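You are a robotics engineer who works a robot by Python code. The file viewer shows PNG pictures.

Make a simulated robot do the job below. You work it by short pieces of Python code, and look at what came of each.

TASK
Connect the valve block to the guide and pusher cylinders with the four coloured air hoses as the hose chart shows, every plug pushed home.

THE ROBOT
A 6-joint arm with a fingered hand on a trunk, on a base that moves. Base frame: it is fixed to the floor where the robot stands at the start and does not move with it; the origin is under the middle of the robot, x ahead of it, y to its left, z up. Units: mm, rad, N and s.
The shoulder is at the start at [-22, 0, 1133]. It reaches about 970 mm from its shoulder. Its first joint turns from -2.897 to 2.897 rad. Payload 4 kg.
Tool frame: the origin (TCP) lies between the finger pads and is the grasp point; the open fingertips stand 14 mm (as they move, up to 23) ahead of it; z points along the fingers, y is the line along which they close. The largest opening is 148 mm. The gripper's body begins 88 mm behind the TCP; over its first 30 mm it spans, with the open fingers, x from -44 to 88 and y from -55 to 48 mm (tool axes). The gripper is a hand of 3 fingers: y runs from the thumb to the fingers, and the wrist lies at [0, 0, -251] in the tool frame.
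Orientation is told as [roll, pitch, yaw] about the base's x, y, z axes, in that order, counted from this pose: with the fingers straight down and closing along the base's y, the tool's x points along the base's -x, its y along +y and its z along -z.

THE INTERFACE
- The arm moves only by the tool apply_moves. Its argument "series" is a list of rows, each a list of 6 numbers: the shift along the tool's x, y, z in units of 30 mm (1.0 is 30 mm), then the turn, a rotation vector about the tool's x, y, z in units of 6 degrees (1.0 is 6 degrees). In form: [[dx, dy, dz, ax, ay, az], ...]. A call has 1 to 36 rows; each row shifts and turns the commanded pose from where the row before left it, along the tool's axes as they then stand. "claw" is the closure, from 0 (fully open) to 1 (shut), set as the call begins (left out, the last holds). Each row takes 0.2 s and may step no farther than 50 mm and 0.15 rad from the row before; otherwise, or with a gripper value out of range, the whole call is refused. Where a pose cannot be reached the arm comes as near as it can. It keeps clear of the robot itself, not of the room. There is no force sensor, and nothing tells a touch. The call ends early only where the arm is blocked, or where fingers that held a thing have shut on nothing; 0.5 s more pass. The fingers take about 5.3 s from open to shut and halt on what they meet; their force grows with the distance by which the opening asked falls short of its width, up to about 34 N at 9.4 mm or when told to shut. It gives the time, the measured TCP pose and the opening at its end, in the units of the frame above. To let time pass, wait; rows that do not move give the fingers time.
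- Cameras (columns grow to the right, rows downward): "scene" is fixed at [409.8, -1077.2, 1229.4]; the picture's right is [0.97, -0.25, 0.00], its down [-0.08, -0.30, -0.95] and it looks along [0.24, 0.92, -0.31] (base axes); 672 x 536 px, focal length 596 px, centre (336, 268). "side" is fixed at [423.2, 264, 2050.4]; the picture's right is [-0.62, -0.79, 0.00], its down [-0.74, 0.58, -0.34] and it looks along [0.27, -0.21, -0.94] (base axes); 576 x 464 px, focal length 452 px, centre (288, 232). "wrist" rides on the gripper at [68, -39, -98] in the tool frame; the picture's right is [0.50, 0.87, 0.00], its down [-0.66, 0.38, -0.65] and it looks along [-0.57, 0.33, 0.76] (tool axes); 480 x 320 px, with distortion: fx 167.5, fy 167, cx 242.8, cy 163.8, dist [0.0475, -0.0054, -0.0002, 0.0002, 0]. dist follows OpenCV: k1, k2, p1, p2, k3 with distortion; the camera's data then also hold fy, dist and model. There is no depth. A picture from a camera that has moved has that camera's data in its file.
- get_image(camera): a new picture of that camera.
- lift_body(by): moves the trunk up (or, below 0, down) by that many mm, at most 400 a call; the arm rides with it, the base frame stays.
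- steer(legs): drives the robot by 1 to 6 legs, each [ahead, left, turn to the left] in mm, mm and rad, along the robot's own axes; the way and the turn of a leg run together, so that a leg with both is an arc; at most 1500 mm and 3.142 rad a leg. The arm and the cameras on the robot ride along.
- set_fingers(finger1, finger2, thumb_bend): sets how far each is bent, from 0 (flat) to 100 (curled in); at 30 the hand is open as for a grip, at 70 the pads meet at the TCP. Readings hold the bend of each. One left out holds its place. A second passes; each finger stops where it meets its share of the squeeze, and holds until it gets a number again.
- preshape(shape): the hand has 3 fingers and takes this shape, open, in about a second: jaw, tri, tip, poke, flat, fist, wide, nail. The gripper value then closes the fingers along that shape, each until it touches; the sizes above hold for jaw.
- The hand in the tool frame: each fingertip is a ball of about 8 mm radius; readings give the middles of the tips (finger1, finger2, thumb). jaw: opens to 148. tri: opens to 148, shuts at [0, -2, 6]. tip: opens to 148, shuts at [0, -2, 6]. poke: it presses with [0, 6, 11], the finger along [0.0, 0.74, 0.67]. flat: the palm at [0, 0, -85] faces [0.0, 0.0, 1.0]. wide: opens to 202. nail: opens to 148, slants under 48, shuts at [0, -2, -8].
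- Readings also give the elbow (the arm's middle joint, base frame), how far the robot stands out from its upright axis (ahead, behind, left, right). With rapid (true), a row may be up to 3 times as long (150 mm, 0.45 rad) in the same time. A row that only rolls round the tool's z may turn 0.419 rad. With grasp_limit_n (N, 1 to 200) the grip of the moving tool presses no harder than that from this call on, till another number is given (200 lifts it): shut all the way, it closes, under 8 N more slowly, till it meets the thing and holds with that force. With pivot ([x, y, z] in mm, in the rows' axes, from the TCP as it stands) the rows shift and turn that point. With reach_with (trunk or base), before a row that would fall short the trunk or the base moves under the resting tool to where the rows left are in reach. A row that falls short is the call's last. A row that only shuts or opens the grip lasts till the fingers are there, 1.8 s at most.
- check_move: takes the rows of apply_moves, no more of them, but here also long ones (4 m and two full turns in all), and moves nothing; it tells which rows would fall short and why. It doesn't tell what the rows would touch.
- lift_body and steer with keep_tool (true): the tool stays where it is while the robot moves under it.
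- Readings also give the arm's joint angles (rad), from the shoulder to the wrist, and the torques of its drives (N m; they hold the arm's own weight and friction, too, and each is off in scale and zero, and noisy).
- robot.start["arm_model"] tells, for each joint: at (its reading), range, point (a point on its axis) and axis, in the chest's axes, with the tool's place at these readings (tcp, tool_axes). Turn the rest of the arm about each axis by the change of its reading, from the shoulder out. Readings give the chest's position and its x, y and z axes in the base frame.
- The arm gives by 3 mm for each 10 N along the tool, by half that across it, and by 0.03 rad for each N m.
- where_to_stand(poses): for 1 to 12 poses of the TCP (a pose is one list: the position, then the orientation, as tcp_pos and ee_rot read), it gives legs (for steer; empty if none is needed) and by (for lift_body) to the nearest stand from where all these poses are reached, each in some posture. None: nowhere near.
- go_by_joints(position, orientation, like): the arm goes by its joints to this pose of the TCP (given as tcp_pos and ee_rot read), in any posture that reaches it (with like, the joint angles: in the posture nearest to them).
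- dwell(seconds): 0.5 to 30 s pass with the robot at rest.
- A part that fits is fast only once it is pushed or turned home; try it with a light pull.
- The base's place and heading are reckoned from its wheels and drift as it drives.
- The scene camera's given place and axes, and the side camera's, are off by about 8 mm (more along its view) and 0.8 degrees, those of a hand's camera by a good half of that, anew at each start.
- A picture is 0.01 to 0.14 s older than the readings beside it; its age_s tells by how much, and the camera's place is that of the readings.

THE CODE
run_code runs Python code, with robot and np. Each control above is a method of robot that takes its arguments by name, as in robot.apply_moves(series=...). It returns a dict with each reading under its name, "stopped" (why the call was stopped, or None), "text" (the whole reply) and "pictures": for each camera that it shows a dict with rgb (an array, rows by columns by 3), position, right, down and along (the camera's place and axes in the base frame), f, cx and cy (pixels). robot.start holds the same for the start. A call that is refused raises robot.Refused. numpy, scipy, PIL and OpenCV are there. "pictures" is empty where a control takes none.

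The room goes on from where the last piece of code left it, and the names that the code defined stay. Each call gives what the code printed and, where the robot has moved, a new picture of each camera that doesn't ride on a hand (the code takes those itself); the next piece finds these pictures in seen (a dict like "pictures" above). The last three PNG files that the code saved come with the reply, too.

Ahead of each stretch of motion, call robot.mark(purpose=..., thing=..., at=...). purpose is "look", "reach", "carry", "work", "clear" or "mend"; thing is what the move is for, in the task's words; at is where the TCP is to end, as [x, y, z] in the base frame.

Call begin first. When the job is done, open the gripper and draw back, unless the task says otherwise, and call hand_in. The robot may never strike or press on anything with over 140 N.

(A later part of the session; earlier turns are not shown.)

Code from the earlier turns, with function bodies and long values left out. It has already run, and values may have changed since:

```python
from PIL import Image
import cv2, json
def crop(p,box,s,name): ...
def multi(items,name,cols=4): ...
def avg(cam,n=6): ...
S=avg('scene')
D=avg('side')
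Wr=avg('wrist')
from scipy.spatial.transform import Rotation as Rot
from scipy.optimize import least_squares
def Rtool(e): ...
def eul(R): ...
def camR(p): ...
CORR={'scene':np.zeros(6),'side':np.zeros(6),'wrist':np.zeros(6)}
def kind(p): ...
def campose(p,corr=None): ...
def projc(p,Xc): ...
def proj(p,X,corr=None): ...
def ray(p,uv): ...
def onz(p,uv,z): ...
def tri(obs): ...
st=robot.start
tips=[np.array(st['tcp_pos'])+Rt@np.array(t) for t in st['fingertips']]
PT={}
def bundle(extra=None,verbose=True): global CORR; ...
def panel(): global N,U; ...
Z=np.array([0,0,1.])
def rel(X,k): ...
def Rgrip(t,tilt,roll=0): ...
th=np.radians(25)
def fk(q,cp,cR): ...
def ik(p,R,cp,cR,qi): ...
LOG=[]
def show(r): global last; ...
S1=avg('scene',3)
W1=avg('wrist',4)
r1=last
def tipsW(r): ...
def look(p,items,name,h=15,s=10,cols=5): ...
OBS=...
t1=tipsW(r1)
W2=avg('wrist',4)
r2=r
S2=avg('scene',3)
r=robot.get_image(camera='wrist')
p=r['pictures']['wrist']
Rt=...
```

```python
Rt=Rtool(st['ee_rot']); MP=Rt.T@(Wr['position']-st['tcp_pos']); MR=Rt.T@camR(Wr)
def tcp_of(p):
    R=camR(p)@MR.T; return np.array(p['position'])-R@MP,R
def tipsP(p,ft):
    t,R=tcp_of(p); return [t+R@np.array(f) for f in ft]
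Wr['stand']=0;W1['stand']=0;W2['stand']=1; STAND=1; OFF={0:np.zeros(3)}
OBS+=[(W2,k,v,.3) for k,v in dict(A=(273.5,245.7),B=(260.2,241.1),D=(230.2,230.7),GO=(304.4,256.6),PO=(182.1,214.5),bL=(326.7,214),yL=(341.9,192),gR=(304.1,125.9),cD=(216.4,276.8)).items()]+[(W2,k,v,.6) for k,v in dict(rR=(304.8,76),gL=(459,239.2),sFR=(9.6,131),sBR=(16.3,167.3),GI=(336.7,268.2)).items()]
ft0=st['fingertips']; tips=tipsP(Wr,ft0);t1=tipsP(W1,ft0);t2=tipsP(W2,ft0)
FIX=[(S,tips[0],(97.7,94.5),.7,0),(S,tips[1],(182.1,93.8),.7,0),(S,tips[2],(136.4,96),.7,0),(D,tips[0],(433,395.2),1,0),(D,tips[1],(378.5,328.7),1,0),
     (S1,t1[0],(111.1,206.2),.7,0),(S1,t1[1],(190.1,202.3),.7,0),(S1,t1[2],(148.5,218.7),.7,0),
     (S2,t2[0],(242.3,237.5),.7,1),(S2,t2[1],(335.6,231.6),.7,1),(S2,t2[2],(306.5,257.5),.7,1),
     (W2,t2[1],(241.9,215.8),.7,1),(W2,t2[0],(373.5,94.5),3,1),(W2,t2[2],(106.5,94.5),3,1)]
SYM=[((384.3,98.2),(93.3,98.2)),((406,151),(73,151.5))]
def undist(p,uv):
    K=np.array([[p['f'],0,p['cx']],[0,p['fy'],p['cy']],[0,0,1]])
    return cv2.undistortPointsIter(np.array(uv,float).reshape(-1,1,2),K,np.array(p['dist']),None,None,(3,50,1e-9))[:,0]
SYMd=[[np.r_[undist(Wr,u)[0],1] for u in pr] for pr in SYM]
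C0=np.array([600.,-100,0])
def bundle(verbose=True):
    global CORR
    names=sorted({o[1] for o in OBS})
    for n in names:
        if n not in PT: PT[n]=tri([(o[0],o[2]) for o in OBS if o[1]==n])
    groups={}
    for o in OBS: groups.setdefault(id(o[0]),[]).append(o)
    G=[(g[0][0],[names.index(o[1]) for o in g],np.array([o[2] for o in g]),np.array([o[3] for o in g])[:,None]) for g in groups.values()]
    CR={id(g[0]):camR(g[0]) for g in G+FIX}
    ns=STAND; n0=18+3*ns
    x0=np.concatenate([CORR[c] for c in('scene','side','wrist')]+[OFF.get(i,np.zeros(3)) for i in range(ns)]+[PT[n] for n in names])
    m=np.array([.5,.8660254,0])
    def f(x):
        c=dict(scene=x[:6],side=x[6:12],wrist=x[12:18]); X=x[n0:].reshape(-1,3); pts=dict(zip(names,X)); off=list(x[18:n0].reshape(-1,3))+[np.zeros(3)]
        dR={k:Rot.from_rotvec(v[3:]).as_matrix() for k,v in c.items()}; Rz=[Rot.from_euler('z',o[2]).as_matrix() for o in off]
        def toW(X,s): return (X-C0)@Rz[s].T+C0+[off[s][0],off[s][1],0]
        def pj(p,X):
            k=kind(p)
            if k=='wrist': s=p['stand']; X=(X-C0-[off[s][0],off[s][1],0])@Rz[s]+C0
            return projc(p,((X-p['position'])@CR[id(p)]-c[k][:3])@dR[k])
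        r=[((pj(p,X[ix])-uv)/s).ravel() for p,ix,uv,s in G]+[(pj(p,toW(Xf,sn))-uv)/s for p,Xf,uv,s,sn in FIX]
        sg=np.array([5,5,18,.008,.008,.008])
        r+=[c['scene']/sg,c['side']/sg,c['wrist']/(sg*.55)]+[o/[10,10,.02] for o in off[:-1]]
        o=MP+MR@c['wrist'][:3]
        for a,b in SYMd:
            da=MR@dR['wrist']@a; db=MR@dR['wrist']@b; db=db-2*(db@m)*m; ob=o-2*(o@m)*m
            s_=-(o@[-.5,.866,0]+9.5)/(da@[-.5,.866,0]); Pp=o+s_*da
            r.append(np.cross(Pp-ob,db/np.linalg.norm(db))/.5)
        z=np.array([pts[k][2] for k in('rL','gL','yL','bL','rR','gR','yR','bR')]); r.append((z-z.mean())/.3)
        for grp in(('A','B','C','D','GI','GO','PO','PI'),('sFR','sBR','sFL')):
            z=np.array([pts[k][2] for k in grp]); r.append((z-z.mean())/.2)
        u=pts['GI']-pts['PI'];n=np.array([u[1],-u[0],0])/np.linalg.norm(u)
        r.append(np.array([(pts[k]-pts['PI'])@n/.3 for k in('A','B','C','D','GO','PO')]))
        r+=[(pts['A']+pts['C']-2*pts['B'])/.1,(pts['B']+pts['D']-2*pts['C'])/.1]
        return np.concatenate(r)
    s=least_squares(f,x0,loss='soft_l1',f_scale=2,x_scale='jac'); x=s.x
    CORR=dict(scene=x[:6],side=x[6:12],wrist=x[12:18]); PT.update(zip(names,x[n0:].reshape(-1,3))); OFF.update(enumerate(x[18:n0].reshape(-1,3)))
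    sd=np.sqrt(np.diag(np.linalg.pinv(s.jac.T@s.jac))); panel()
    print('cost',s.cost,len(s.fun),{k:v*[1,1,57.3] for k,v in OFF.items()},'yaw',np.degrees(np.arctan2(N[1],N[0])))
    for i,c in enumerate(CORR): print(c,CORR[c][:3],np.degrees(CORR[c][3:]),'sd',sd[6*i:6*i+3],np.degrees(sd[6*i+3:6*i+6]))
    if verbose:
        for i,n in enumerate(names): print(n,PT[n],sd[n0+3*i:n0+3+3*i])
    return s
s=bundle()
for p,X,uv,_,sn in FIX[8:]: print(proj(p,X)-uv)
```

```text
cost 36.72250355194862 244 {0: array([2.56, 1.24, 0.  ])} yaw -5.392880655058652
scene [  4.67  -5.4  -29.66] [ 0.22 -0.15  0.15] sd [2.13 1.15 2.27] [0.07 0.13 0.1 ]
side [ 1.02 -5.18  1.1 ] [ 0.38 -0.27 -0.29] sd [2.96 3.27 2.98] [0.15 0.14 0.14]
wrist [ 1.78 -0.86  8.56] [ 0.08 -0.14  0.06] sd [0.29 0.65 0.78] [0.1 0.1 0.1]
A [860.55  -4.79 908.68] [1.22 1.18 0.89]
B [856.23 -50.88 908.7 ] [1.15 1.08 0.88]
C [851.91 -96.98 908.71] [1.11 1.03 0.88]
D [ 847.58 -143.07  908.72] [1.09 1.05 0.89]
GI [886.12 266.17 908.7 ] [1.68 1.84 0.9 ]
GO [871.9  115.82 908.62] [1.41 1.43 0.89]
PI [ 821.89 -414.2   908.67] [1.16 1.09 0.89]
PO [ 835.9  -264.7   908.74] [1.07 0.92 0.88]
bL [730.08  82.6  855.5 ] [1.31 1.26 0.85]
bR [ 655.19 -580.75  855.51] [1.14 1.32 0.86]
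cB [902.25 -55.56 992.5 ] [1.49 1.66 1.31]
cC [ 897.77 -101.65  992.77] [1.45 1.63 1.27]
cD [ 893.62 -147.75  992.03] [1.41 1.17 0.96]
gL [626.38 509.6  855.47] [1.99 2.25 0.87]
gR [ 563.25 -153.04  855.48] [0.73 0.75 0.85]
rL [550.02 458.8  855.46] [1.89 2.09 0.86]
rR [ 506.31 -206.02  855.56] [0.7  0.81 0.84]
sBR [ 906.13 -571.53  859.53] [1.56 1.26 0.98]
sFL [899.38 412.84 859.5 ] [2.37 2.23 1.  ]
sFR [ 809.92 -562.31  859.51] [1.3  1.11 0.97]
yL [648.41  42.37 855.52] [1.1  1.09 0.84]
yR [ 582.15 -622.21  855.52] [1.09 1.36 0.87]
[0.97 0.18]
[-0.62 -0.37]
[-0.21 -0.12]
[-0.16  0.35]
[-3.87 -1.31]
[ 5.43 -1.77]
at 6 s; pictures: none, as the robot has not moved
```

```python
from scipy.spatial.transform import Slerp
from scipy.ndimage import gaussian_filter1d
def now():
    return tcp_of(robot.get_image(camera='wrist')['pictures']['wrist'])
def rows_for(wps,start,step=40,astep=.12,blend=12,acc=.34):
    P_=[start[0]]+[np.array(w[0],float) for w in wps]; Rs=[start[1]]+[w[1] for w in wps]
    L=[max(np.linalg.norm(P_[i+1]-P_[i]),Rot.from_matrix(Rs[i].T@Rs[i+1]).magnitude()*step/astep,1e-3) for i in range(len(wps))]
    s=np.r_[0,np.cumsum(L)]; n=max(int(s[-1]*2),20); ss=np.linspace(0,s[-1],n+1)
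    pp=np.array([np.interp(ss,s,np.array(P_)[:,k]) for k in range(3)]).T
    rv=(Rot.from_matrix(Rs[0]).inv()*Slerp(s,Rot.from_matrix(Rs))(np.clip(ss,0,s[-1]))).as_quat()
    for i in range(1,len(rv)):
        if rv[i]@rv[i-1]<0: rv[i]*=-1
    A=np.c_[pp,rv]
    if len(wps)>1 and blend:
        k=n; B=np.r_[2*A[0]-A[k:0:-1],A,2*A[-1]-A[-2:-k-2:-1]]
        A=gaussian_filter1d(B,min(blend*n/s[-1],n/5),axis=0)[k:k+n+1]
    m=1
    while True:
        v=np.minimum(1,np.minimum(np.arange(1,m+1),np.arange(m,0,-1))*acc)
        if v.sum()*step>=s[-1]: break
        m+=1
    u=np.cumsum(v)/v.sum()*s[-1]
    rows=[];p,R=start
    for x in u:
        a=np.array([np.interp(x,ss,A[:,k]) for k in range(7)]); R2=Rot.from_quat(a[3:]).as_matrix()
        rows.append([float(w) for w in np.r_[R.T@(a[:3]-p)/30,np.degrees(Rot.from_matrix(R.T@R2).as_rotvec())/6]]); p,R=a[:3],R2
    return rows
def go(wps,check=False,start=None,step=40,astep=.12,blend=12,acc=.34,**kw):
    rows=rows_for(wps,start or now(),step,astep,blend,acc)
    if check: print(len(rows),robot.check_move(series=rows[:36])['text']); return
    for i in range(0,len(rows),36):
        r=robot.apply_moves(series=rows[i:i+36],**kw); show(r)
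        if r['stopped']: print(r['text']); break
    p,R=now(); print(len(rows),'rows; err',p-wps[-1][0],np.degrees(Rot.from_matrix(R@wps[-1][1].T).as_rotvec()))
    return r
def mark(purpose,thing,at): robot.mark(purpose=purpose,thing=thing,at=[round(float(v),1) for v in at])
a=onz(D,(253+12,241+25.8),855.5);b=onz(D,(253+27,241+17.0),855.5); t=(a-b)/np.linalg.norm(a-b); print(t,U)
Rg=Rgrip(U,th,-.12); G0=np.array([-2.,-12,9.])
pg=PT['bL']-Rg@G0; print(pg)
go([(pg+45*Z,Rg)],check=True)
```

```text
[0.11 0.99 0.  ] [0.09 1.   0.  ]
[716.82  78.21 861.32]
15 would fall short: row 1, 2, 3, 4, 5, 6, 7, 8, 9, 10, 11, 12, 13, 14, 15 (row 1: joint 5 at its end (1 is at the shoulder); short by 8.0 mm and 2.461 rad; no clear posture reaches the last pose from here; it does with the tool turned by [-0.384, 0.297, -0.209] rad about the base axes; with reach_with the robot looks for a place from which the rows are in reach)
fingertips at the last pose, as now bent (base frame): [[759.0, 19.0, 947.0], [754.0, 147.0, 888.0], [635.0, 71.0, 902.0]]
at 6 s; pictures: scene, side
```

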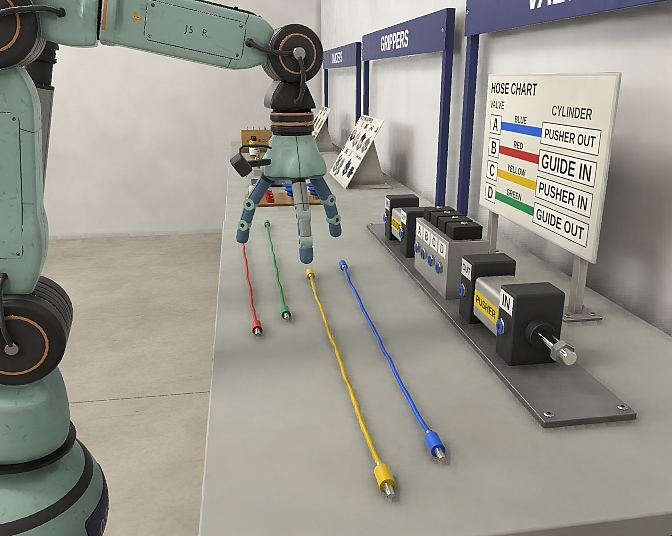

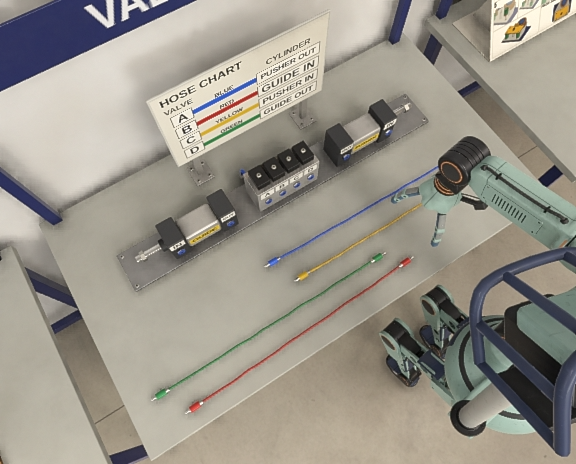

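```python
def rows_for(wps,start,step=40,astep=.12,blend=12,acc=.34):
    P_=[start[0]]+[np.array(w[0],float) for w in wps]; Rs=[start[1]]+[w[1] for w in wps]
    L=[max(np.linalg.norm(P_[i+1]-P_[i]),Rot.from_matrix(Rs[i].T@Rs[i+1]).magnitude()*step/astep,1e-3) for i in range(len(wps))]
    s=np.r_[0,np.cumsum(L)]; n=max(int(s[-1]*2),20); ss=np.linspace(0,s[-1],n+1)
    pp=np.array([np.interp(ss,s,np.array(P_)[:,k]) for k in range(3)]).T
    rv=Slerp(s,Rot.from_matrix(Rs))(np.clip(ss,0,s[-1])).as_quat()
    for i in range(1,len(rv)):
        if rv[i]@rv[i-1]<0: rv[i]*=-1
    A=np.c_[pp,rv]
    if len(wps)>1 and blend:
        k=n; B=np.r_[2*A[0]-A[k:0:-1],A,2*A[-1]-A[-2:-k-2:-1]]
        A=gaussian_filter1d(B,min(blend*n/s[-1],n/5),axis=0)[k:k+n+1]
    m=1
    while True:
        v=np.minimum(1,np.minimum(np.arange(1,m+1),np.arange(m,0,-1))*acc)
        if v.sum()*step>=s[-1]: break
        m+=1
    u=np.cumsum(v)/v.sum()*s[-1]
    rows=[];p,R=start
    for x in u:
        a=np.array([np.interp(x,ss,A[:,k]) for k in range(7)]); R2=Rot.from_quat(a[3:]).as_matrix()
        rows.append([float(w) for w in np.r_[R.T@(a[:3]-p)/30,np.degrees(Rot.from_matrix(R.T@R2).as_rotvec())/6]]); p,R=a[:3],R2
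    assert np.linalg.norm(p-P_[-1])<.05 and Rot.from_matrix(R.T@Rs[-1]).magnitude()<1e-3
    return rows
go([(pg+45*Z,Rg)],check=True)
```

```text
15 every row is in reach
fingertips at the last pose, as now bent (base frame): [[675.0, 18.0, 867.0], [680.0, 147.0, 927.0], [799.0, 71.0, 912.0]]
at 6 s; pictures: scene, side
```

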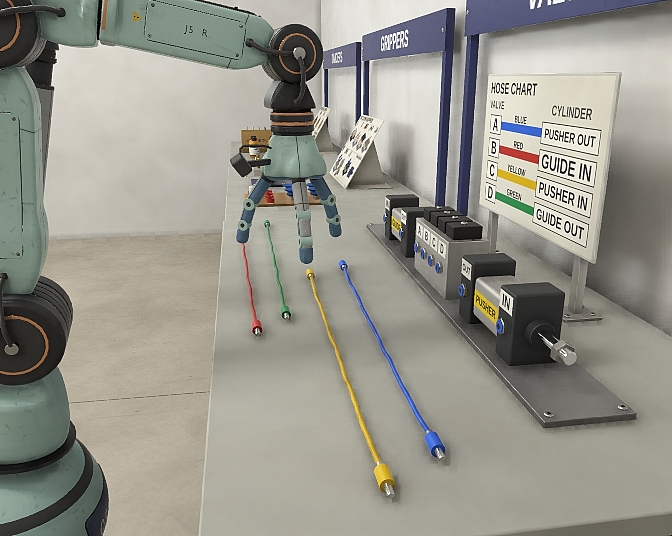

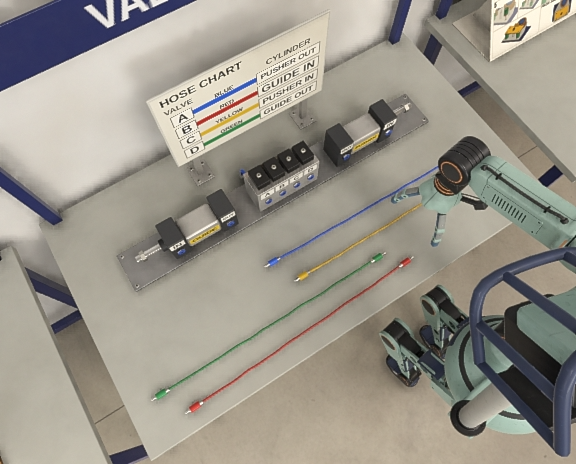

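```python
mark('reach','blue hose plug',pg)
go([(pg+45*Z,Rg)],claw=.635)
r=robot.set_fingers(finger1=69,finger2=69); show(r)
def snap(n=4):
    global Wc,Sc,Dc
    Sc=avg('scene',3);Dc=avg('side',2);Wc=avg('wrist',n);Wc['stand']=STAND; Wc['ft']=last['fingertips']; return Wc
W3=snap();S3=Sc
crop(Wc,(0,0,480,320),3,'a.png'); look(Sc,[('tcp',tcp_of(Wc)[0]+20*Z)],'b.png',h=60,s=8); look(Wc,PT.items(),'c.png')
```

```text
{'stopped': None, 'time_s': 9.7, 'tcp_pos': [717.2, 78.6, 907.2], 'ee_rot': [-0.135, -0.436, 1.531], 'grip_width': 53.3, 'bend': [55.0, 55.0, 55.0], 'fingertips': [[30.1, 16.4, 6.1], [-30.2, 17.5, 6.2], [0.0, -34.9, 6.0]], 'joint angles': [-0.553, 0.351, 0.0, 1.417, 0.227, 0.838, -2.674], 'joint torques': [-0.94, -19.71, -0.27, -7.62, 0.31, -0.43, -0.04], 'robot x, y, heading': [215.6, -294.1, -0.002], 'chest position': [157.7, -294.6, 935.7]}
15 rows; err [ 0.04  0.23 -0.02] [ 0.07 -0.32 -0.18]
{'stopped': None, 'time_s': 10.7, 'tcp_pos': [717.3, 78.6, 907.1], 'ee_rot': [-0.135, -0.436, 1.529], 'grip_width': 25.8, 'bend': [68.0, 68.0, 55.0], 'fingertips': [[9.0, 5.0, 5.4], [-9.1, 5.1, 7.0], [0.0, -34.9, 6.0]], 'joint angles': [-0.553, 0.351, 0.0, 1.417, 0.227, 0.84, -2.674], 'joint torques': [-1.25, -19.31, -0.17, -7.97, 0.23, -0.36, 0.0], 'robot x, y, heading': [215.6, -294.1, -0.002], 'chest position': [157.8, -294.6, 935.7]}
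at 11 s; pictures: scene, side, a.png, b.png, c.png
```

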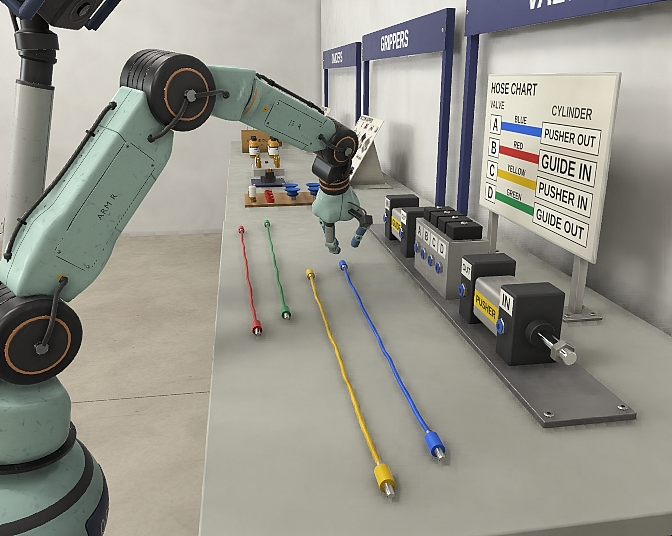

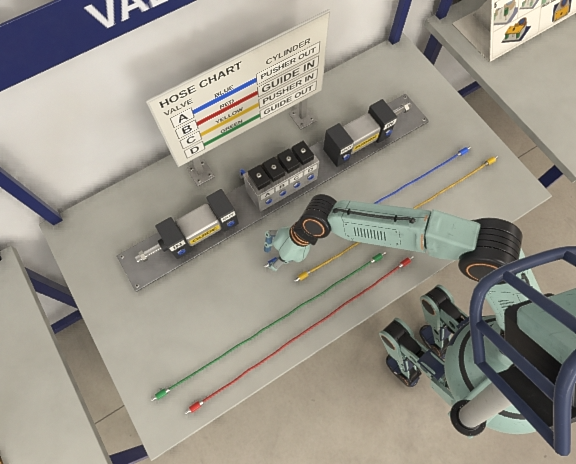

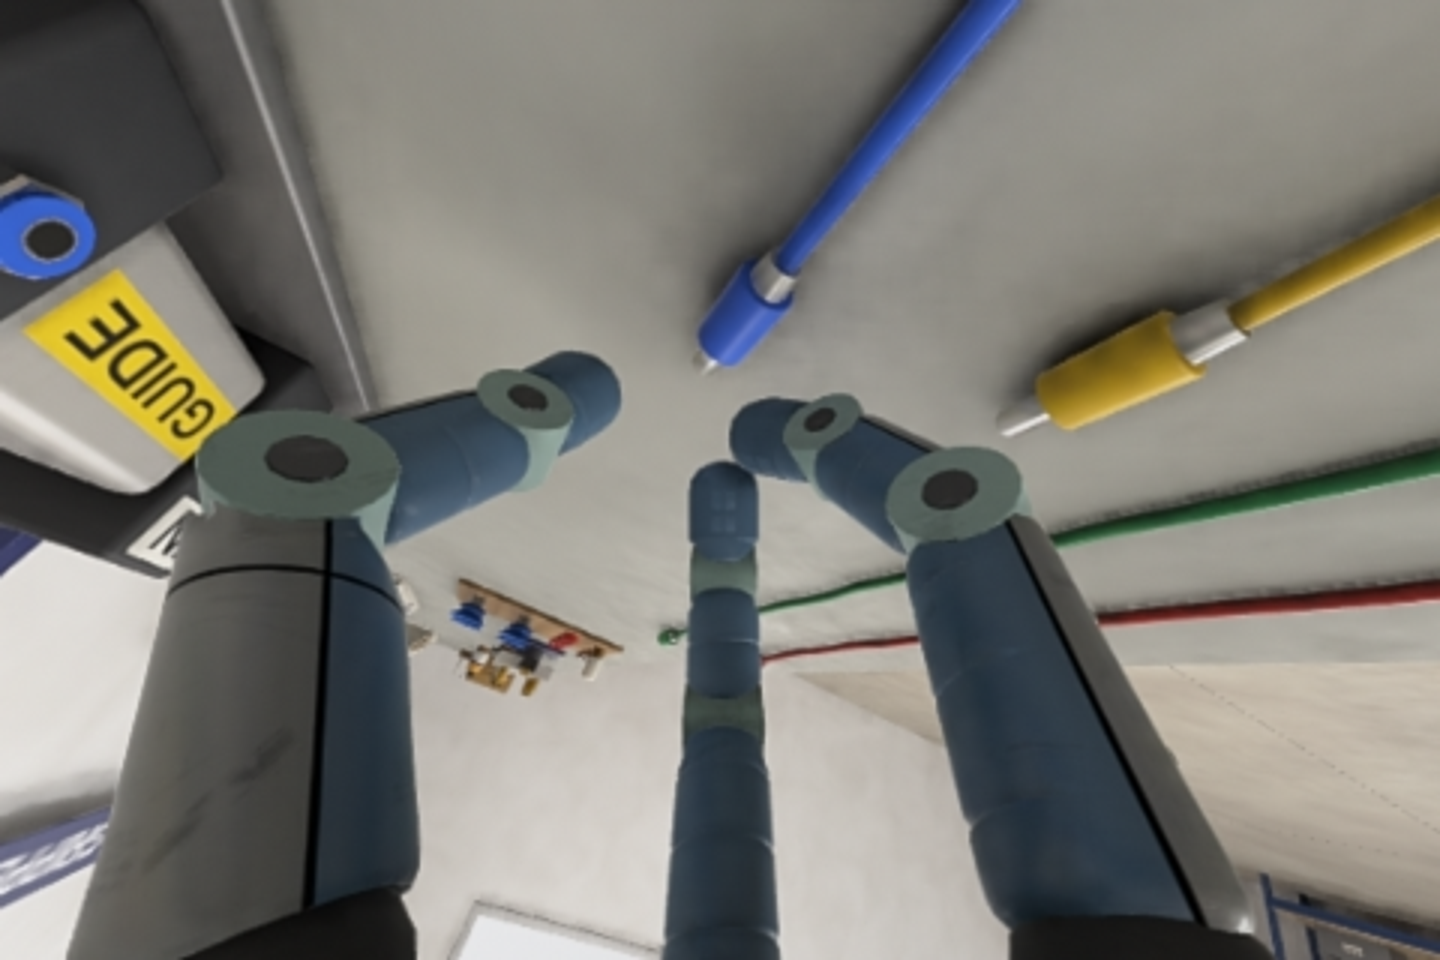

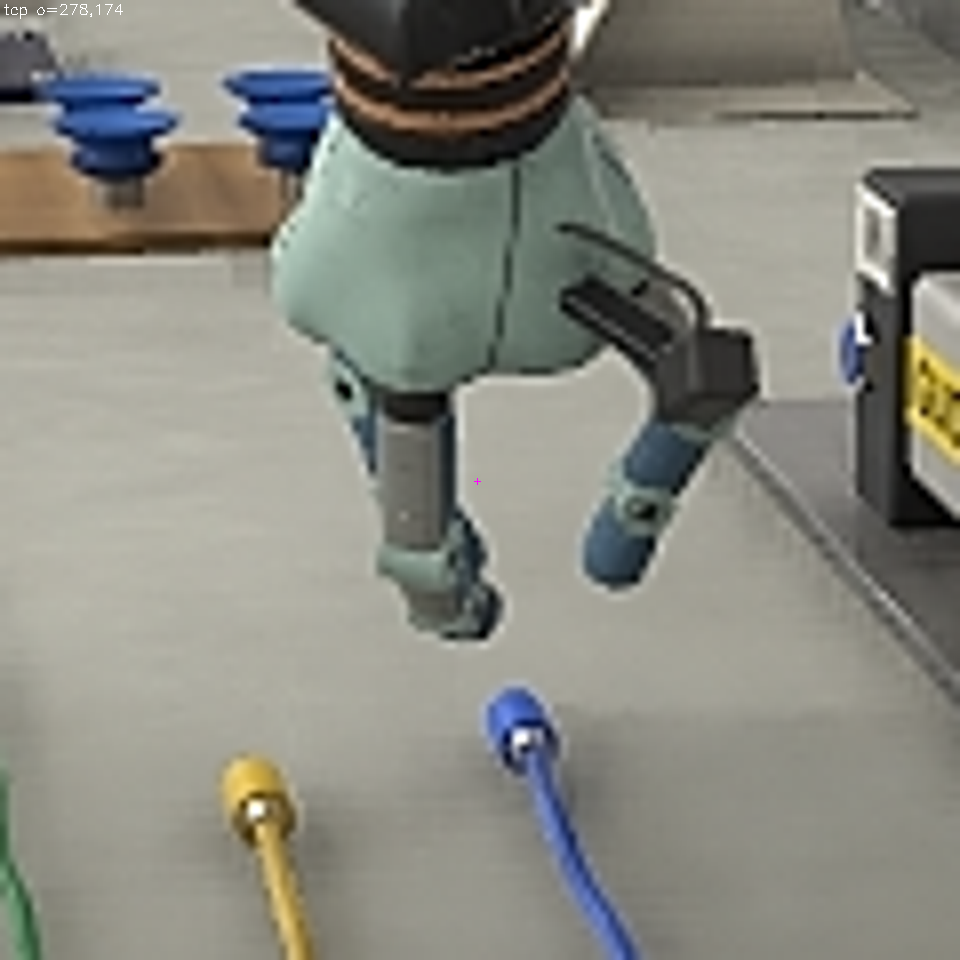

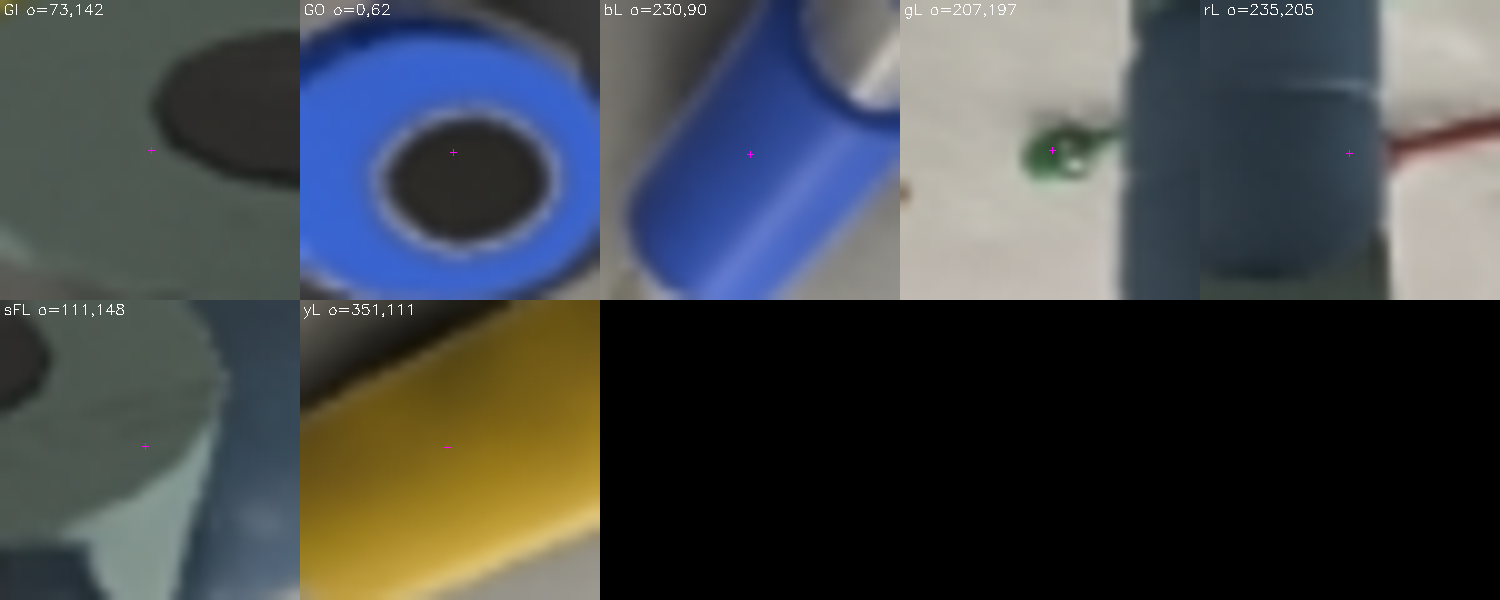

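```python
from scipy.ndimage import map_coordinates
def basis(t):
    t=t/np.linalg.norm(t); a=np.cross(Z,t); a/=np.linalg.norm(a); return t,a,np.cross(t,a)
def circ(c,t,r,n=48):
    t,a,b=basis(t); ph=np.linspace(0,2*np.pi,n,endpoint=False); return c+r*(np.outer(np.cos(ph),a)+np.outer(np.sin(ph),b))
def tdir(y,pi): return np.array([np.cos(y)*np.cos(pi),np.sin(y)*np.cos(pi),np.sin(pi)])
def ang(t): return np.array([np.arctan2(t[1],t[0]),np.arcsin(t[2]/np.linalg.norm(t))])
def sil(o,c,t,r,s0,s1,ns=12,na=12):
    # silhouette of a cylinder: two sides, far arc, near arc -> points, tangents, labels
    t,a,b=basis(t); v=o-c; ph0=np.arctan2(v@b,v@a); d=np.hypot(v@a,v@b); w=np.arccos(min(r/d,.999))
    e=lambda ph:np.outer(np.cos(ph),a)+np.outer(np.sin(ph),b)
    s=np.linspace(s0+1.5,s1-1.5,ns); X=[];T=[];Lb=[]
    for i,sg in enumerate((1,-1)):
        X.append(c+np.outer(s,t)+r*e([ph0+sg*w])); T.append(np.tile(t,(ns,1))); Lb+=[i]*ns
    for i,(sx,vis) in enumerate(((s1,v@t>s1),(s0,v@t<s0))):
        ph=ph0+np.pi+np.linspace(-1,1,na)*(np.pi-w)*.8 if vis else ph0+np.linspace(-1,1,na)*w*.8
        X.append(c+sx*t+r*e(ph)); T.append(e(ph+np.pi/2)); Lb+=[2+i]*na
    return np.vstack(X),np.vstack(T),np.array(Lb)
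def chroma(rgb,col):
    f=rgb.astype(float); R,G,B=f[...,0],f[...,1],f[...,2]
    return dict(b=B-G-.6*(G-R),y=(R+G)/2-B,r=R-(G+B)/2,g=G-(R+B)/2)[col]
def edges(im,uv,nr,w=3):
    s=np.arange(-w-1.5,w+1.51,.1); out=[];amp=[]
    for p,n in zip(uv,nr):
        q=p+np.outer(s,n); v=map_coordinates(im,[q[:,1]-.5,q[:,0]-.5],order=1,mode='nearest')
        g=-gaussian_filter1d(v,6,order=1,mode='nearest')*10; g[:15]=0;g[-15:]=0; i=np.argmax(g); out.append(s[i]);amp.append(g[i])
    return np.array(out),np.array(amp)
RS,LS,RT,LT=8.,25.,4.,15.
def normals(p,X,T,c):
    uv=proj(p,X); tg=proj(p,X+.01*T)-uv; nr=np.c_[tg[:,1],-tg[:,0]]; nr/=np.linalg.norm(nr,axis=1)[:,None]
    nr*=np.sign(np.sum(nr*(uv-proj(p,c)),1))[:,None]; return uv,nr
def segdist(o,X,a,b):
    s=np.linspace(0,1,15)[:,None]; Q=a+s*(b-a); d=X-o; L=np.linalg.norm(d,axis=1); d=d/L[:,None]
    tt=np.clip((Q-o)@d.T,0,L); return np.linalg.norm(Q[:,None]-o-tt[...,None]*d,axis=2).min(0)
def fitplug(p,col,c,t,z=None,size=False,occl=(),w=4,prior=None,minamp=6):
    im=chroma(p['rgb'],col); o,_=campose(p); x=np.r_[c,ang(t),RS,LS]; x0=x.copy()
    for it in range(5):
        tt=tdir(*x[3:5]); X,T,Lb=sil(o,x[:3],tt,x[5],-x[6]/2,x[6]/2); uv,nr=normals(p,X,T,x[:3]); d,amp=edges(im,uv,nr,w if it<2 else 1.5)
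        ok=(amp>minamp)&(segdist(o,X,x[:3]-tt*(x[6]/2+2),x[:3]-tt*50)>6.2)
        for a,b,r in occl: ok&=segdist(o,X,a,b)>r
        E=uv+nr*d[:,None]
        def f(y):
            X,_,_=sil(o,y[:3],tdir(*y[3:5]),y[5],-y[6]/2,y[6]/2); r=[np.sum((proj(p,X)-E)*nr,1)[ok]/.3,(y[5:]-x0[5:])/(3 if size else .005),(y[:5]-x0[:5])/[10,10,10,.3,.3]]
            if z is not None: r+=[[(y[2]-z)/.02,y[4]/.001]]
            if prior: r.append(prior(y))
            return np.concatenate(r)
        s=least_squares(f,x,loss='soft_l1',x_scale='jac'); x=s.x
    sd=np.sqrt(np.diag(np.linalg.pinv(s.jac.T@s.jac)))
    print('plug',col,x[:3],np.degrees(x[3:5]),x[5:],'n',ok.sum(),'rms px',round(.3*np.sqrt(np.mean(s.fun[:ok.sum()]**2)),2),'sd',sd[:3],np.degrees(sd[3:5]))
    return x[:3],tdir(*x[3:5]),E[ok]
def plugcurves(p,c,t):
    o,_=campose(p); cs=[circ(c+t*LS/2,t,RS),circ(c-t*LS/2,t,RS),circ(c+t*(LS/2+LT),t,RT)]
    return cs+[sil(o,c,t,RS,-LS/2,LS/2)[0][:24],sil(o,c,t,RT,LS/2,LS/2+LT)[0][:24]]
def over(p,ctr,curves=(),pts=None,h=40,s=10):
    uv=proj(p,ctr); cx,cy=int(uv[0]),int(uv[1])
    a=np.array(Image.fromarray(p['rgb']).crop((cx-h,cy-h,cx+h,cy+h)).resize((2*h*s,2*h*s),Image.BICUBIC))
    for C in curves:
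        for q in proj(p,np.atleast_2d(C)): cv2.circle(a,(int((q[0]-cx+h)*s),int((q[1]-cy+h)*s)),1,(255,0,255),-1)
    if pts is not None:
        for q in pts: cv2.circle(a,(int((q[0]-cx+h)*s),int((q[1]-cy+h)*s)),2,(0,255,255),-1)
    cv2.putText(a,f"o={cx-h},{cy-h} s={s}",(3,14),0,0.5,(255,255,255),1); return a
def save(name,*ims):
    H=max(i.shape[0] for i in ims); Image.fromarray(np.hstack([np.pad(i,((0,H-i.shape[0]),(0,0),(0,0))) for i in ims])).save(name)
cb,tb,Eb=fitplug(W3,'b',PT['bL'],U,z=855.5,size=True,w=6); cy_,ty,Ey=fitplug(W3,'y',PT['yL']+[-2,-2,0],U,z=855.5,size=True,w=8)
save('a.png',over(W3,cb,plugcurves(W3,cb,tb),Eb),over(W3,cy_,plugcurves(W3,cy_,ty),Ey,h=50,s=8))
def rayT(p,uv):
    o,d=ray(p,uv); t,R=tcp_of(p); return R.T@(o-t),R.T@d
for nm,uv,n,off in(('f1 DIP',(273.3,139.7),np.array([.5,-.866,0]),8.8),('f1 PIP',(316.3,163),np.array([.5,-.866,0]),9.5),('th DIP',(175.7,132.2),np.array([1,0,0]),9.2),('th PIP',(102.3,152.7),np.array([1,0,0]),10)):
    o,d=rayT(W3,uv); X=o+d*(off-o@n)/(d@n)-off*n; print(nm,X,np.hypot(*X[:2]))
print([proj(W3,t)*3 for t in tipsP(W3,W3['ft'])])
```

```text
plug b [728.16  80.82 855.5 ] [83.81 -0.  ] [ 8.08 25.62] n 40 rms px 0.14 sd [0.05 0.14 0.02] [0.4  0.06]
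plug y [646.54  39.94 855.5 ] [84.52 -0.  ] [ 7.99 25.59] n 40 rms px 0.1 sd [0.06 0.07 0.02] [0.46 0.06]
f1 DIP [23.27 13.43 -8.65] 26.866120700663277
f1 PIP [ 35.95  20.76 -38.58] 41.515793572002785
th DIP [ -0.   -43.29 -14.83] 43.285664477643564
th PIP [  0.   -59.38 -43.83] 59.37977568724787
[array([760.63, 443.86]), array([722.98, 490.37]), array([583.4 , 396.94])]
at 11 s; pictures: a.png
```

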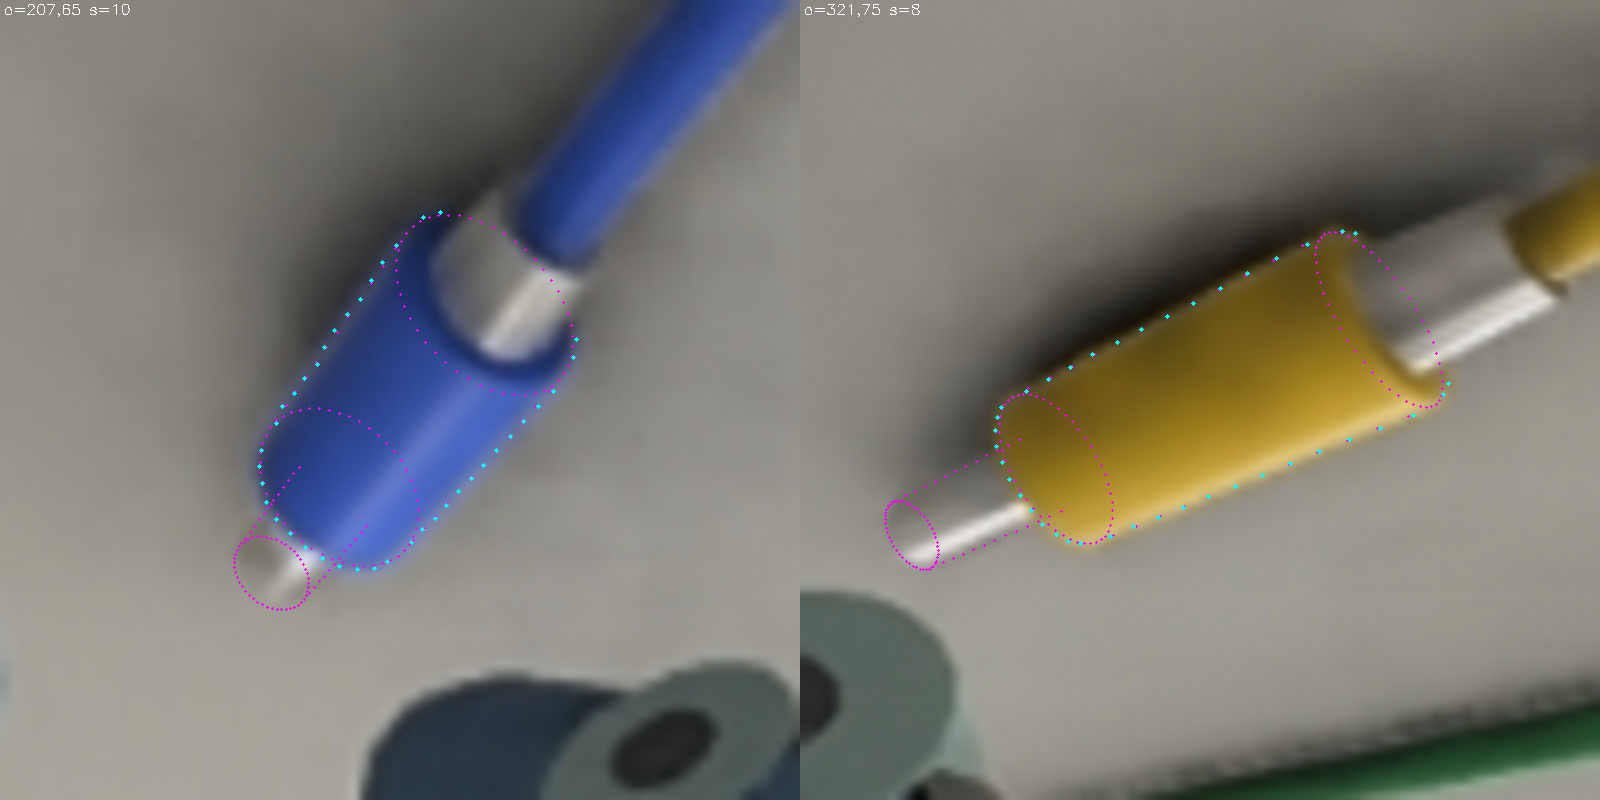

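```python
LS=25.6
OBS+=[(W3,'bL',tuple(proj(W3,cb)),.5),(W3,'yL',tuple(proj(W3,cy_)),.7),(W3,'GO',(16.7,79.9),.7),(W3,'gL',(222.8,212.2),.4)]
t3=tipsP(W3,W3['ft'])
FIX+=[(S3,t3[2],(278+616/8,174+559/8),.7,1),(W3,t3[2],(579/3,396/3),1,1),(W3,t3[0],(766/3,439/3),1.5,1),(W3,t3[1],(724/3,494/3),1,1)]
s=bundle()
for p,k,uv,_ in OBS:
    if kind(p)=='wrist' and p['stand']==1: print(k,proj(p,PT[k])-uv,end='; ')
print()
for p,X,uv,_,sn in FIX[8:]: print(proj(p,X)-uv,end='; ')
print()
ZP=PT['bL'][2]
cb,tb,Eb=fitplug(W3,'b',PT['bL'],U,z=ZP,size=True,w=6); cy_,ty,Ey=fitplug(W3,'y',PT['yL'],U,z=ZP,size=True,w=8)
```

```text
cost 48.49172706063324 260 {0: array([ 2.52, -0.5 ,  0.05])} yaw -5.273293154290912
scene [  6.13  -5.32 -27.29] [ 0.24 -0.26  0.12] sd [1.61 1.11 1.87] [0.06 0.08 0.08]
side [ 3.04 -5.48  4.58] [ 0.36 -0.28 -0.4 ] sd [2.94 3.22 2.14] [0.15 0.14 0.1 ]
wrist [ 1.61 -1.01  8.86] [ 0.08 -0.1   0.01] sd [0.25 0.41 0.59] [0.06 0.07 0.07]
A [858.59  -5.84 909.4 ] [0.67 0.91 0.7 ]
B [854.38 -51.78 909.43] [0.64 0.82 0.69]
C [850.16 -97.72 909.45] [0.65 0.81 0.69]
D [ 845.95 -143.66  909.46] [0.7  0.86 0.7 ]
GI [883.49 264.23 909.44] [0.85 1.44 0.71]
GO [869.63 115.02 909.39] [0.72 1.01 0.68]
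PI [ 820.89 -414.05  909.42] [0.97 0.98 0.7 ]
PO [ 834.53 -264.69  909.43] [0.79 0.78 0.7 ]
bL [728.37  80.59 856.21] [0.43 0.75 0.65]
bR [ 655.17 -580.21  856.26] [1.06 1.27 0.69]
cB [900.34 -56.21 992.89] [1.14 1.48 1.19]
cC [ 895.97 -102.15  993.14] [1.14 1.47 1.15]
cD [ 891.93 -148.1   992.26] [1.14 1.02 0.82]
gL [624.6  506.55 856.17] [1.02 1.47 0.68]
gR [ 562.85 -154.    856.28] [0.46 0.58 0.67]
rL [548.31 455.67 856.21] [1.15 1.42 0.69]
rR [ 506.15 -207.01  856.34] [0.54 0.64 0.67]
sBR [ 905.31 -570.34  860.13] [1.41 1.04 0.86]
sFL [896.75 410.6  860.11] [1.54 1.75 0.87]
sFR [ 809.42 -561.29  860.11] [1.19 0.95 0.85]
yL [647.1   40.16 856.25] [0.46 0.54 0.64]
yR [ 582.47 -621.69  856.27] [1.01 1.29 0.69]
A [ 0.15 -0.06]; B [ 0.09 -0.12]; D [ 0.11 -0.03]; GO [0.37 0.05]; PO [-0.11 -0.1 ]; bL [-0.01 -0.05]; yL [-0.08 -0.09]; gR [-0.15 -0.07]; cD [-0.01  0.13]; rR [-0.14 -0.49]; gL [-0.43  0.14]; sFR [ 0.  -0.1]; sBR [0.05 0.04]; GI [0.13 0.02]; bL [-0.22  0.3 ]; yL [-0.46  0.8 ]; GO [ 0.03 -1.27]; gL [0.04 0.26]; 
[1.   0.18]; [-0.33 -0.34]; [-0.17 -0.05]; [-0.16  0.59]; [-3.25 -1.12]; [ 5.17 -1.88]; [-0.66 -1.06]; [1.5  0.41]; [-1.62  1.81]; [-0.24 -1.02]; 
plug b [728.34  80.21 856.21] [83.92 -0.  ] [ 8.01 25.42] n 40 rms px 0.13 sd [0.05 0.14 0.02] [0.4  0.06]
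plug y [647.5   39.56 856.21] [84.57 -0.  ] [ 7.92 25.34] n 40 rms px 0.1 sd [0.06 0.07 0.02] [0.47 0.06]
at 11 s; pictures: none, as the robot has not moved
```

```python
LS=25.4; th=np.radians(30); ROLL=.1
def grasp_pose(c,t,f=6.5,lat=12.5,h=9.):
    t=t*[1,1,0]; t,a,_=basis(t); return c-f*t+lat*a+h*Z,Rgrip(t,th,ROLL)
pg,Rg=grasp_pose(cb,tb)
mark('reach','blue hose plug',pg)
go([(pg+12*Z,Rg),(pg,Rg)],step=12,astep=.08,blend=4)
def state(c,t):
    t,a,b=basis(t); print('tips rel plug (fwd,left,up)',[np.array([t,a,b])@(x-c) for x in tipsP(Wc,Wc['ft'])])
def occl(p):
    t,R=tcp_of(p); out=[]
    for f,az in zip(p['ft'],(30,150,270)):
        e=np.array([np.cos(np.radians(az)),np.sin(np.radians(az)),0]); f=np.array(f); r=f@e
        dip=e*(20+.667*r)+[0,0,-6.1-.25*r]; pip=e*(34+.727*r)+[0,0,-36.4-.21*r]
        out+=[(t+R@f,t+R@dip,10.3),(t+R@dip,t+R@dip,13.5),(t+R@dip,t+R@pip,11),(t+R@pip,t+R@pip,15)]
    return out
W4=snap()
c4,t4,E=fitplug(Wc,'b',cb,tb,z=ZP,occl=occl(Wc),w=5); state(c4,t4)
fitplug(Wc,'b',c4,t4,occl=occl(Wc),w=2)
save('a.png',over(Wc,c4,plugcurves(Wc,c4,t4),E,h=50,s=8),over(Sc,c4,[tipsP(Wc,Wc['ft'])],h=25,s=16))
```

```text
{'stopped': None, 'time_s': 12.2, 'tcp_pos': [714.1, 72.3, 868.8], 'ee_rot': [0.118, -0.522, 1.409], 'grip_width': 25.3, 'bend': [69.0, 69.0, 55.0], 'fingertips': [[8.4, 5.8, 6.3], [-7.2, 5.4, 5.8], [0.0, -34.4, 5.9]], 'joint angles': [-0.456, 0.459, 0.0, 1.358, 0.485, 0.976, -2.82], 'joint torques': [-1.13, -18.55, -0.27, -5.31, 0.01, 0.1, 0.07], 'robot x, y, heading': [215.6, -294.1, -0.002], 'chest position': [157.6, -294.7, 935.7]}
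6 rows; err [-1.37 -2.09  2.47] [-0.01  0.01  0.08]
plug b [727.01  79.03 856.21] [84.52 -0.01] [ 8.  25.4] n 40 rms px 0.19 sd [0.05 0.24 0.02] [0.36 0.06]
tips rel plug (fwd,left,up) [array([-11.35,  19.29,   2.44]), array([ 1.9 , 17.95, 10.59]), array([ -4.64, -21.23,   2.95])]
plug b [727.08  80.32 856.09] [85.57 -2.73] [ 8.  25.4] n 39 rms px 0.12 sd [0.11 0.72 0.3 ] [0.52 1.02]
at 12 s; pictures: scene, side, a.png
```

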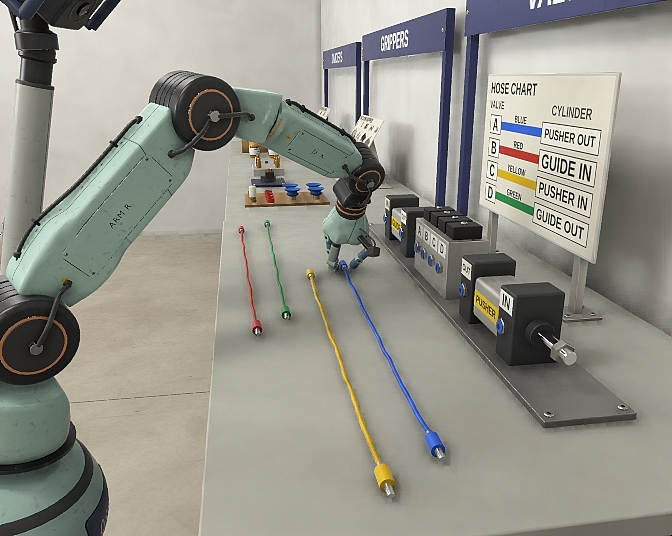

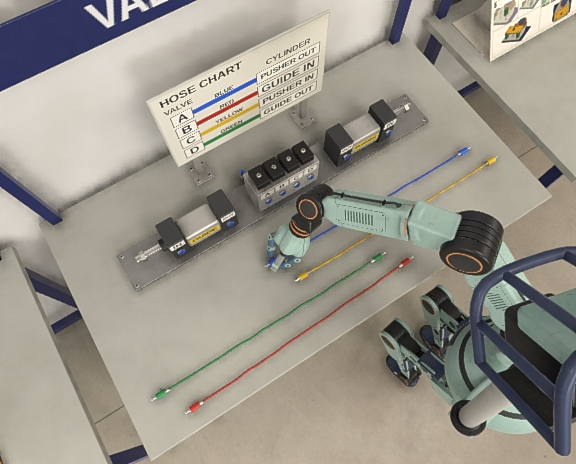

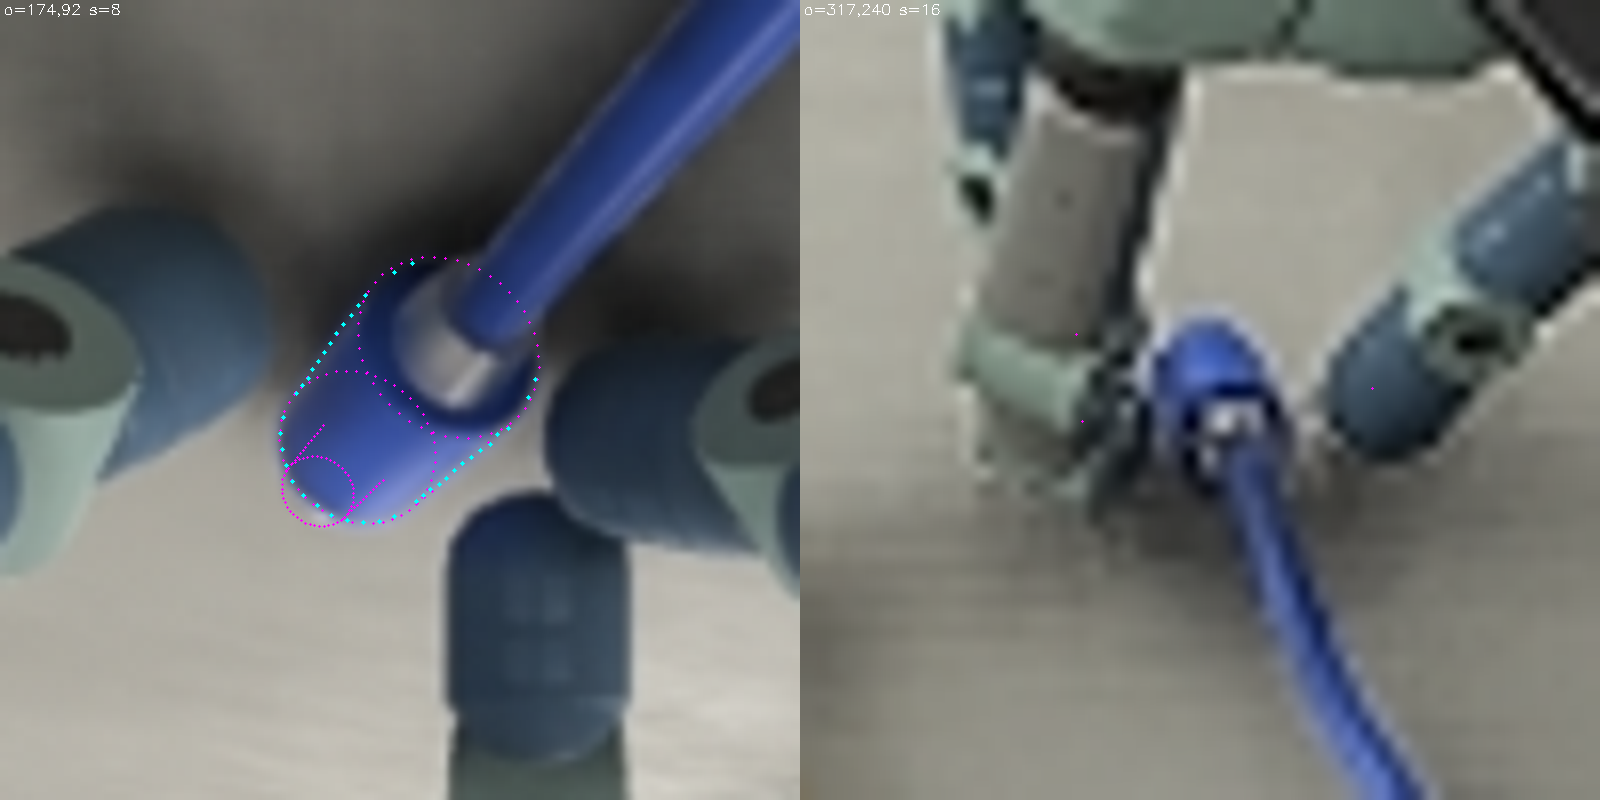

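```python
print(robot.check_move(series=[[0,0,0,0,0,0]])['text'])
print('measured',tipsP(Wc,Wc['ft'])); print('commanded',[pg+Rg@np.array(f) for f in Wc['ft']])
for l in LOG: print(l['tcp_pos'])
for w in(W1,W2,W3,W4): print(tcp_of(w)[0],eul(tcp_of(w)[1])*1000)
```

```text
every row is in reach
fingertips at the last pose, as now bent (base frame): [[709.0, 70.0, 858.0], [711.0, 83.0, 865.0], [748.0, 73.0, 857.0]]
measured [array([706.72,  69.58, 858.66]), array([709.32,  82.64, 866.8 ]), array([747.69,  72.39, 859.16])]
commanded [array([708.08,  71.69, 856.18]), array([710.7 ,  84.74, 864.34]), array([749.06,  74.43, 856.69])]
[344.3, 17.1, 1023.0]
[560.0, -277.0, 1022.8]
[717.2, 78.6, 907.2]
[717.3, 78.6, 907.1]
[714.1, 72.3, 868.8]
[ 344.04   16.81 1021.51] [-2.66  2.77 -0.4 ]
[ 560.24 -274.72 1021.08] [-1.3   2.61  0.07]
[717.02  78.5  906.25] [-138.18 -434.01 1531.98]
[713.85  72.98 867.68] [ 115.57 -520.44 1408.3 ]
at 12 s; pictures: scene, side
```

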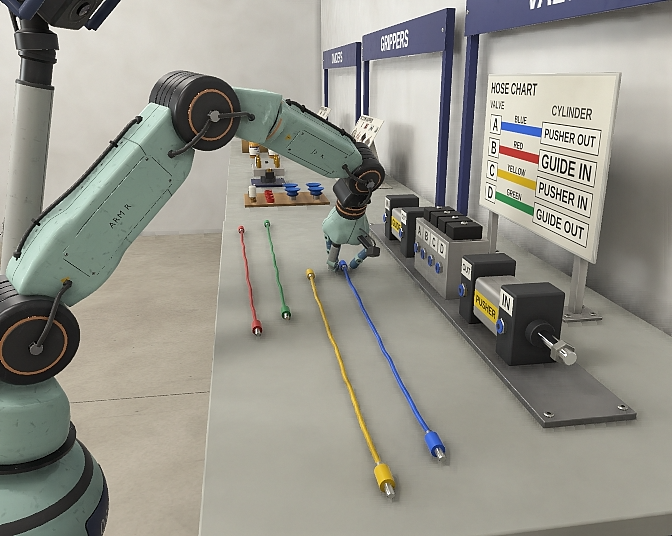

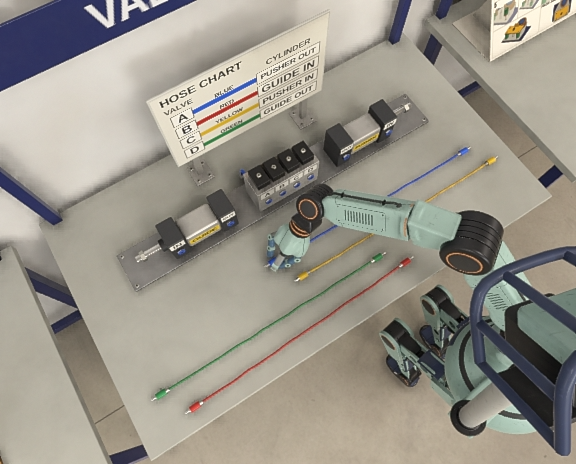

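```python
CMD=(pg,Rg)
def go(wps,check=False,step=40,astep=.12,blend=12,acc=.34,**kw):
    global CMD
    rows=rows_for(wps,CMD,step,astep,blend,acc)
    if check or len(rows)>8:
        tx=robot.check_move(series=rows[:36])['text']
        if check: print(len(rows),tx); return
        assert tx.startswith('every row'),tx
    for i in range(0,len(rows),36):
        r=robot.apply_moves(series=rows[i:i+36],**kw); show(r)
        if r['stopped']: print(r['text']); CMD=now(); raise RuntimeError('stopped')
    CMD=(np.array(wps[-1][0],float),wps[-1][1])
    p,R=now(); print(len(rows),'rows; err',p-CMD[0],np.degrees(Rot.from_matrix(R@CMD[1].T).as_rotvec()))
    return r
def show(r):
    global last
    last=r; LOG.append({k:v for k,v in r.items() if k not in('pictures','text')})
    print(*[r.get(k) for k in('stopped','time_s','tcp_pos','ee_rot','grip_width','bend','fingertips')],'q',r['joint angles'],'tau',r['joint torques'],r['chest position'])
th=np.radians(24); ROLL=.07
def grasp_pose(c,t,f=7,lat=13.3,h=10.):
    t=t*[1,1,0]; t,a,_=basis(t); return c-f*t+lat*a+h*Z,Rgrip(t,th,ROLL)
cc=(c4+cb)/2
pg,Rg=grasp_pose(cc,t4)
mark('reach','blue hose plug',pg)
go([(pg,Rg)],step=12,astep=.1)
r=robot.set_fingers(finger1=70.5,finger2=70.5,thumb_bend=70); show(r)
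W5=snap()
c5,t5,E=fitplug(Wc,'b',cc,t4,occl=occl(Wc),w=5); state(c5,t5)
save('a.png',over(Wc,c5,plugcurves(Wc,c5,t5),E,h=50,s=8),over(Sc,c5,[tipsP(Wc,Wc['ft'])],h=25,s=16))
```

```text
None 13.2 [713.1, 70.9, 868.2] [0.081, -0.417, 1.448] 25.6 [69.0, 69.0, 55.0] [[8.4, 5.8, 6.3], [-7.2, 5.4, 5.8], [0.2, -35.5, 6.2]] q [-0.497, 0.468, 0.0, 1.311, 0.333, 1.016, -2.712] tau [-1.24, -20.06, -0.14, -7.47, 0.1, -0.06, 0.05] [157.7, -294.6, 935.7]
3 rows; err [-1.09 -3.38  2.05] [-0.19  0.13  0.23]
None 14.4 [712.6, 70.5, 869.5] [0.076, -0.419, 1.446] 12.6 [70.0, 70.0, 65.0] [[7.5, 3.6, 7.0], [-7.1, 4.0, 6.8], [-0.7, -23.1, 8.6]] q [-0.497, 0.466, 0.0, 1.311, 0.332, 1.016, -2.712] tau [-1.59, -17.91, -0.24, -6.64, 0.1, -0.2, 0.06] [157.4, -294.8, 935.7]
plug b [721.01  80.5  857.59] [85.41 -0.38] [ 8.  25.4] n 10 rms px 0.1 sd [1.43 7.81 4.82] [2.7  7.27]
tips rel plug (fwd,left,up) [array([-13.85,  10.89,   2.96]), array([-0.63, 10.69,  9.18]), array([ -6.07, -15.99,   3.07])]
at 15 s; pictures: scene, side, a.png
```

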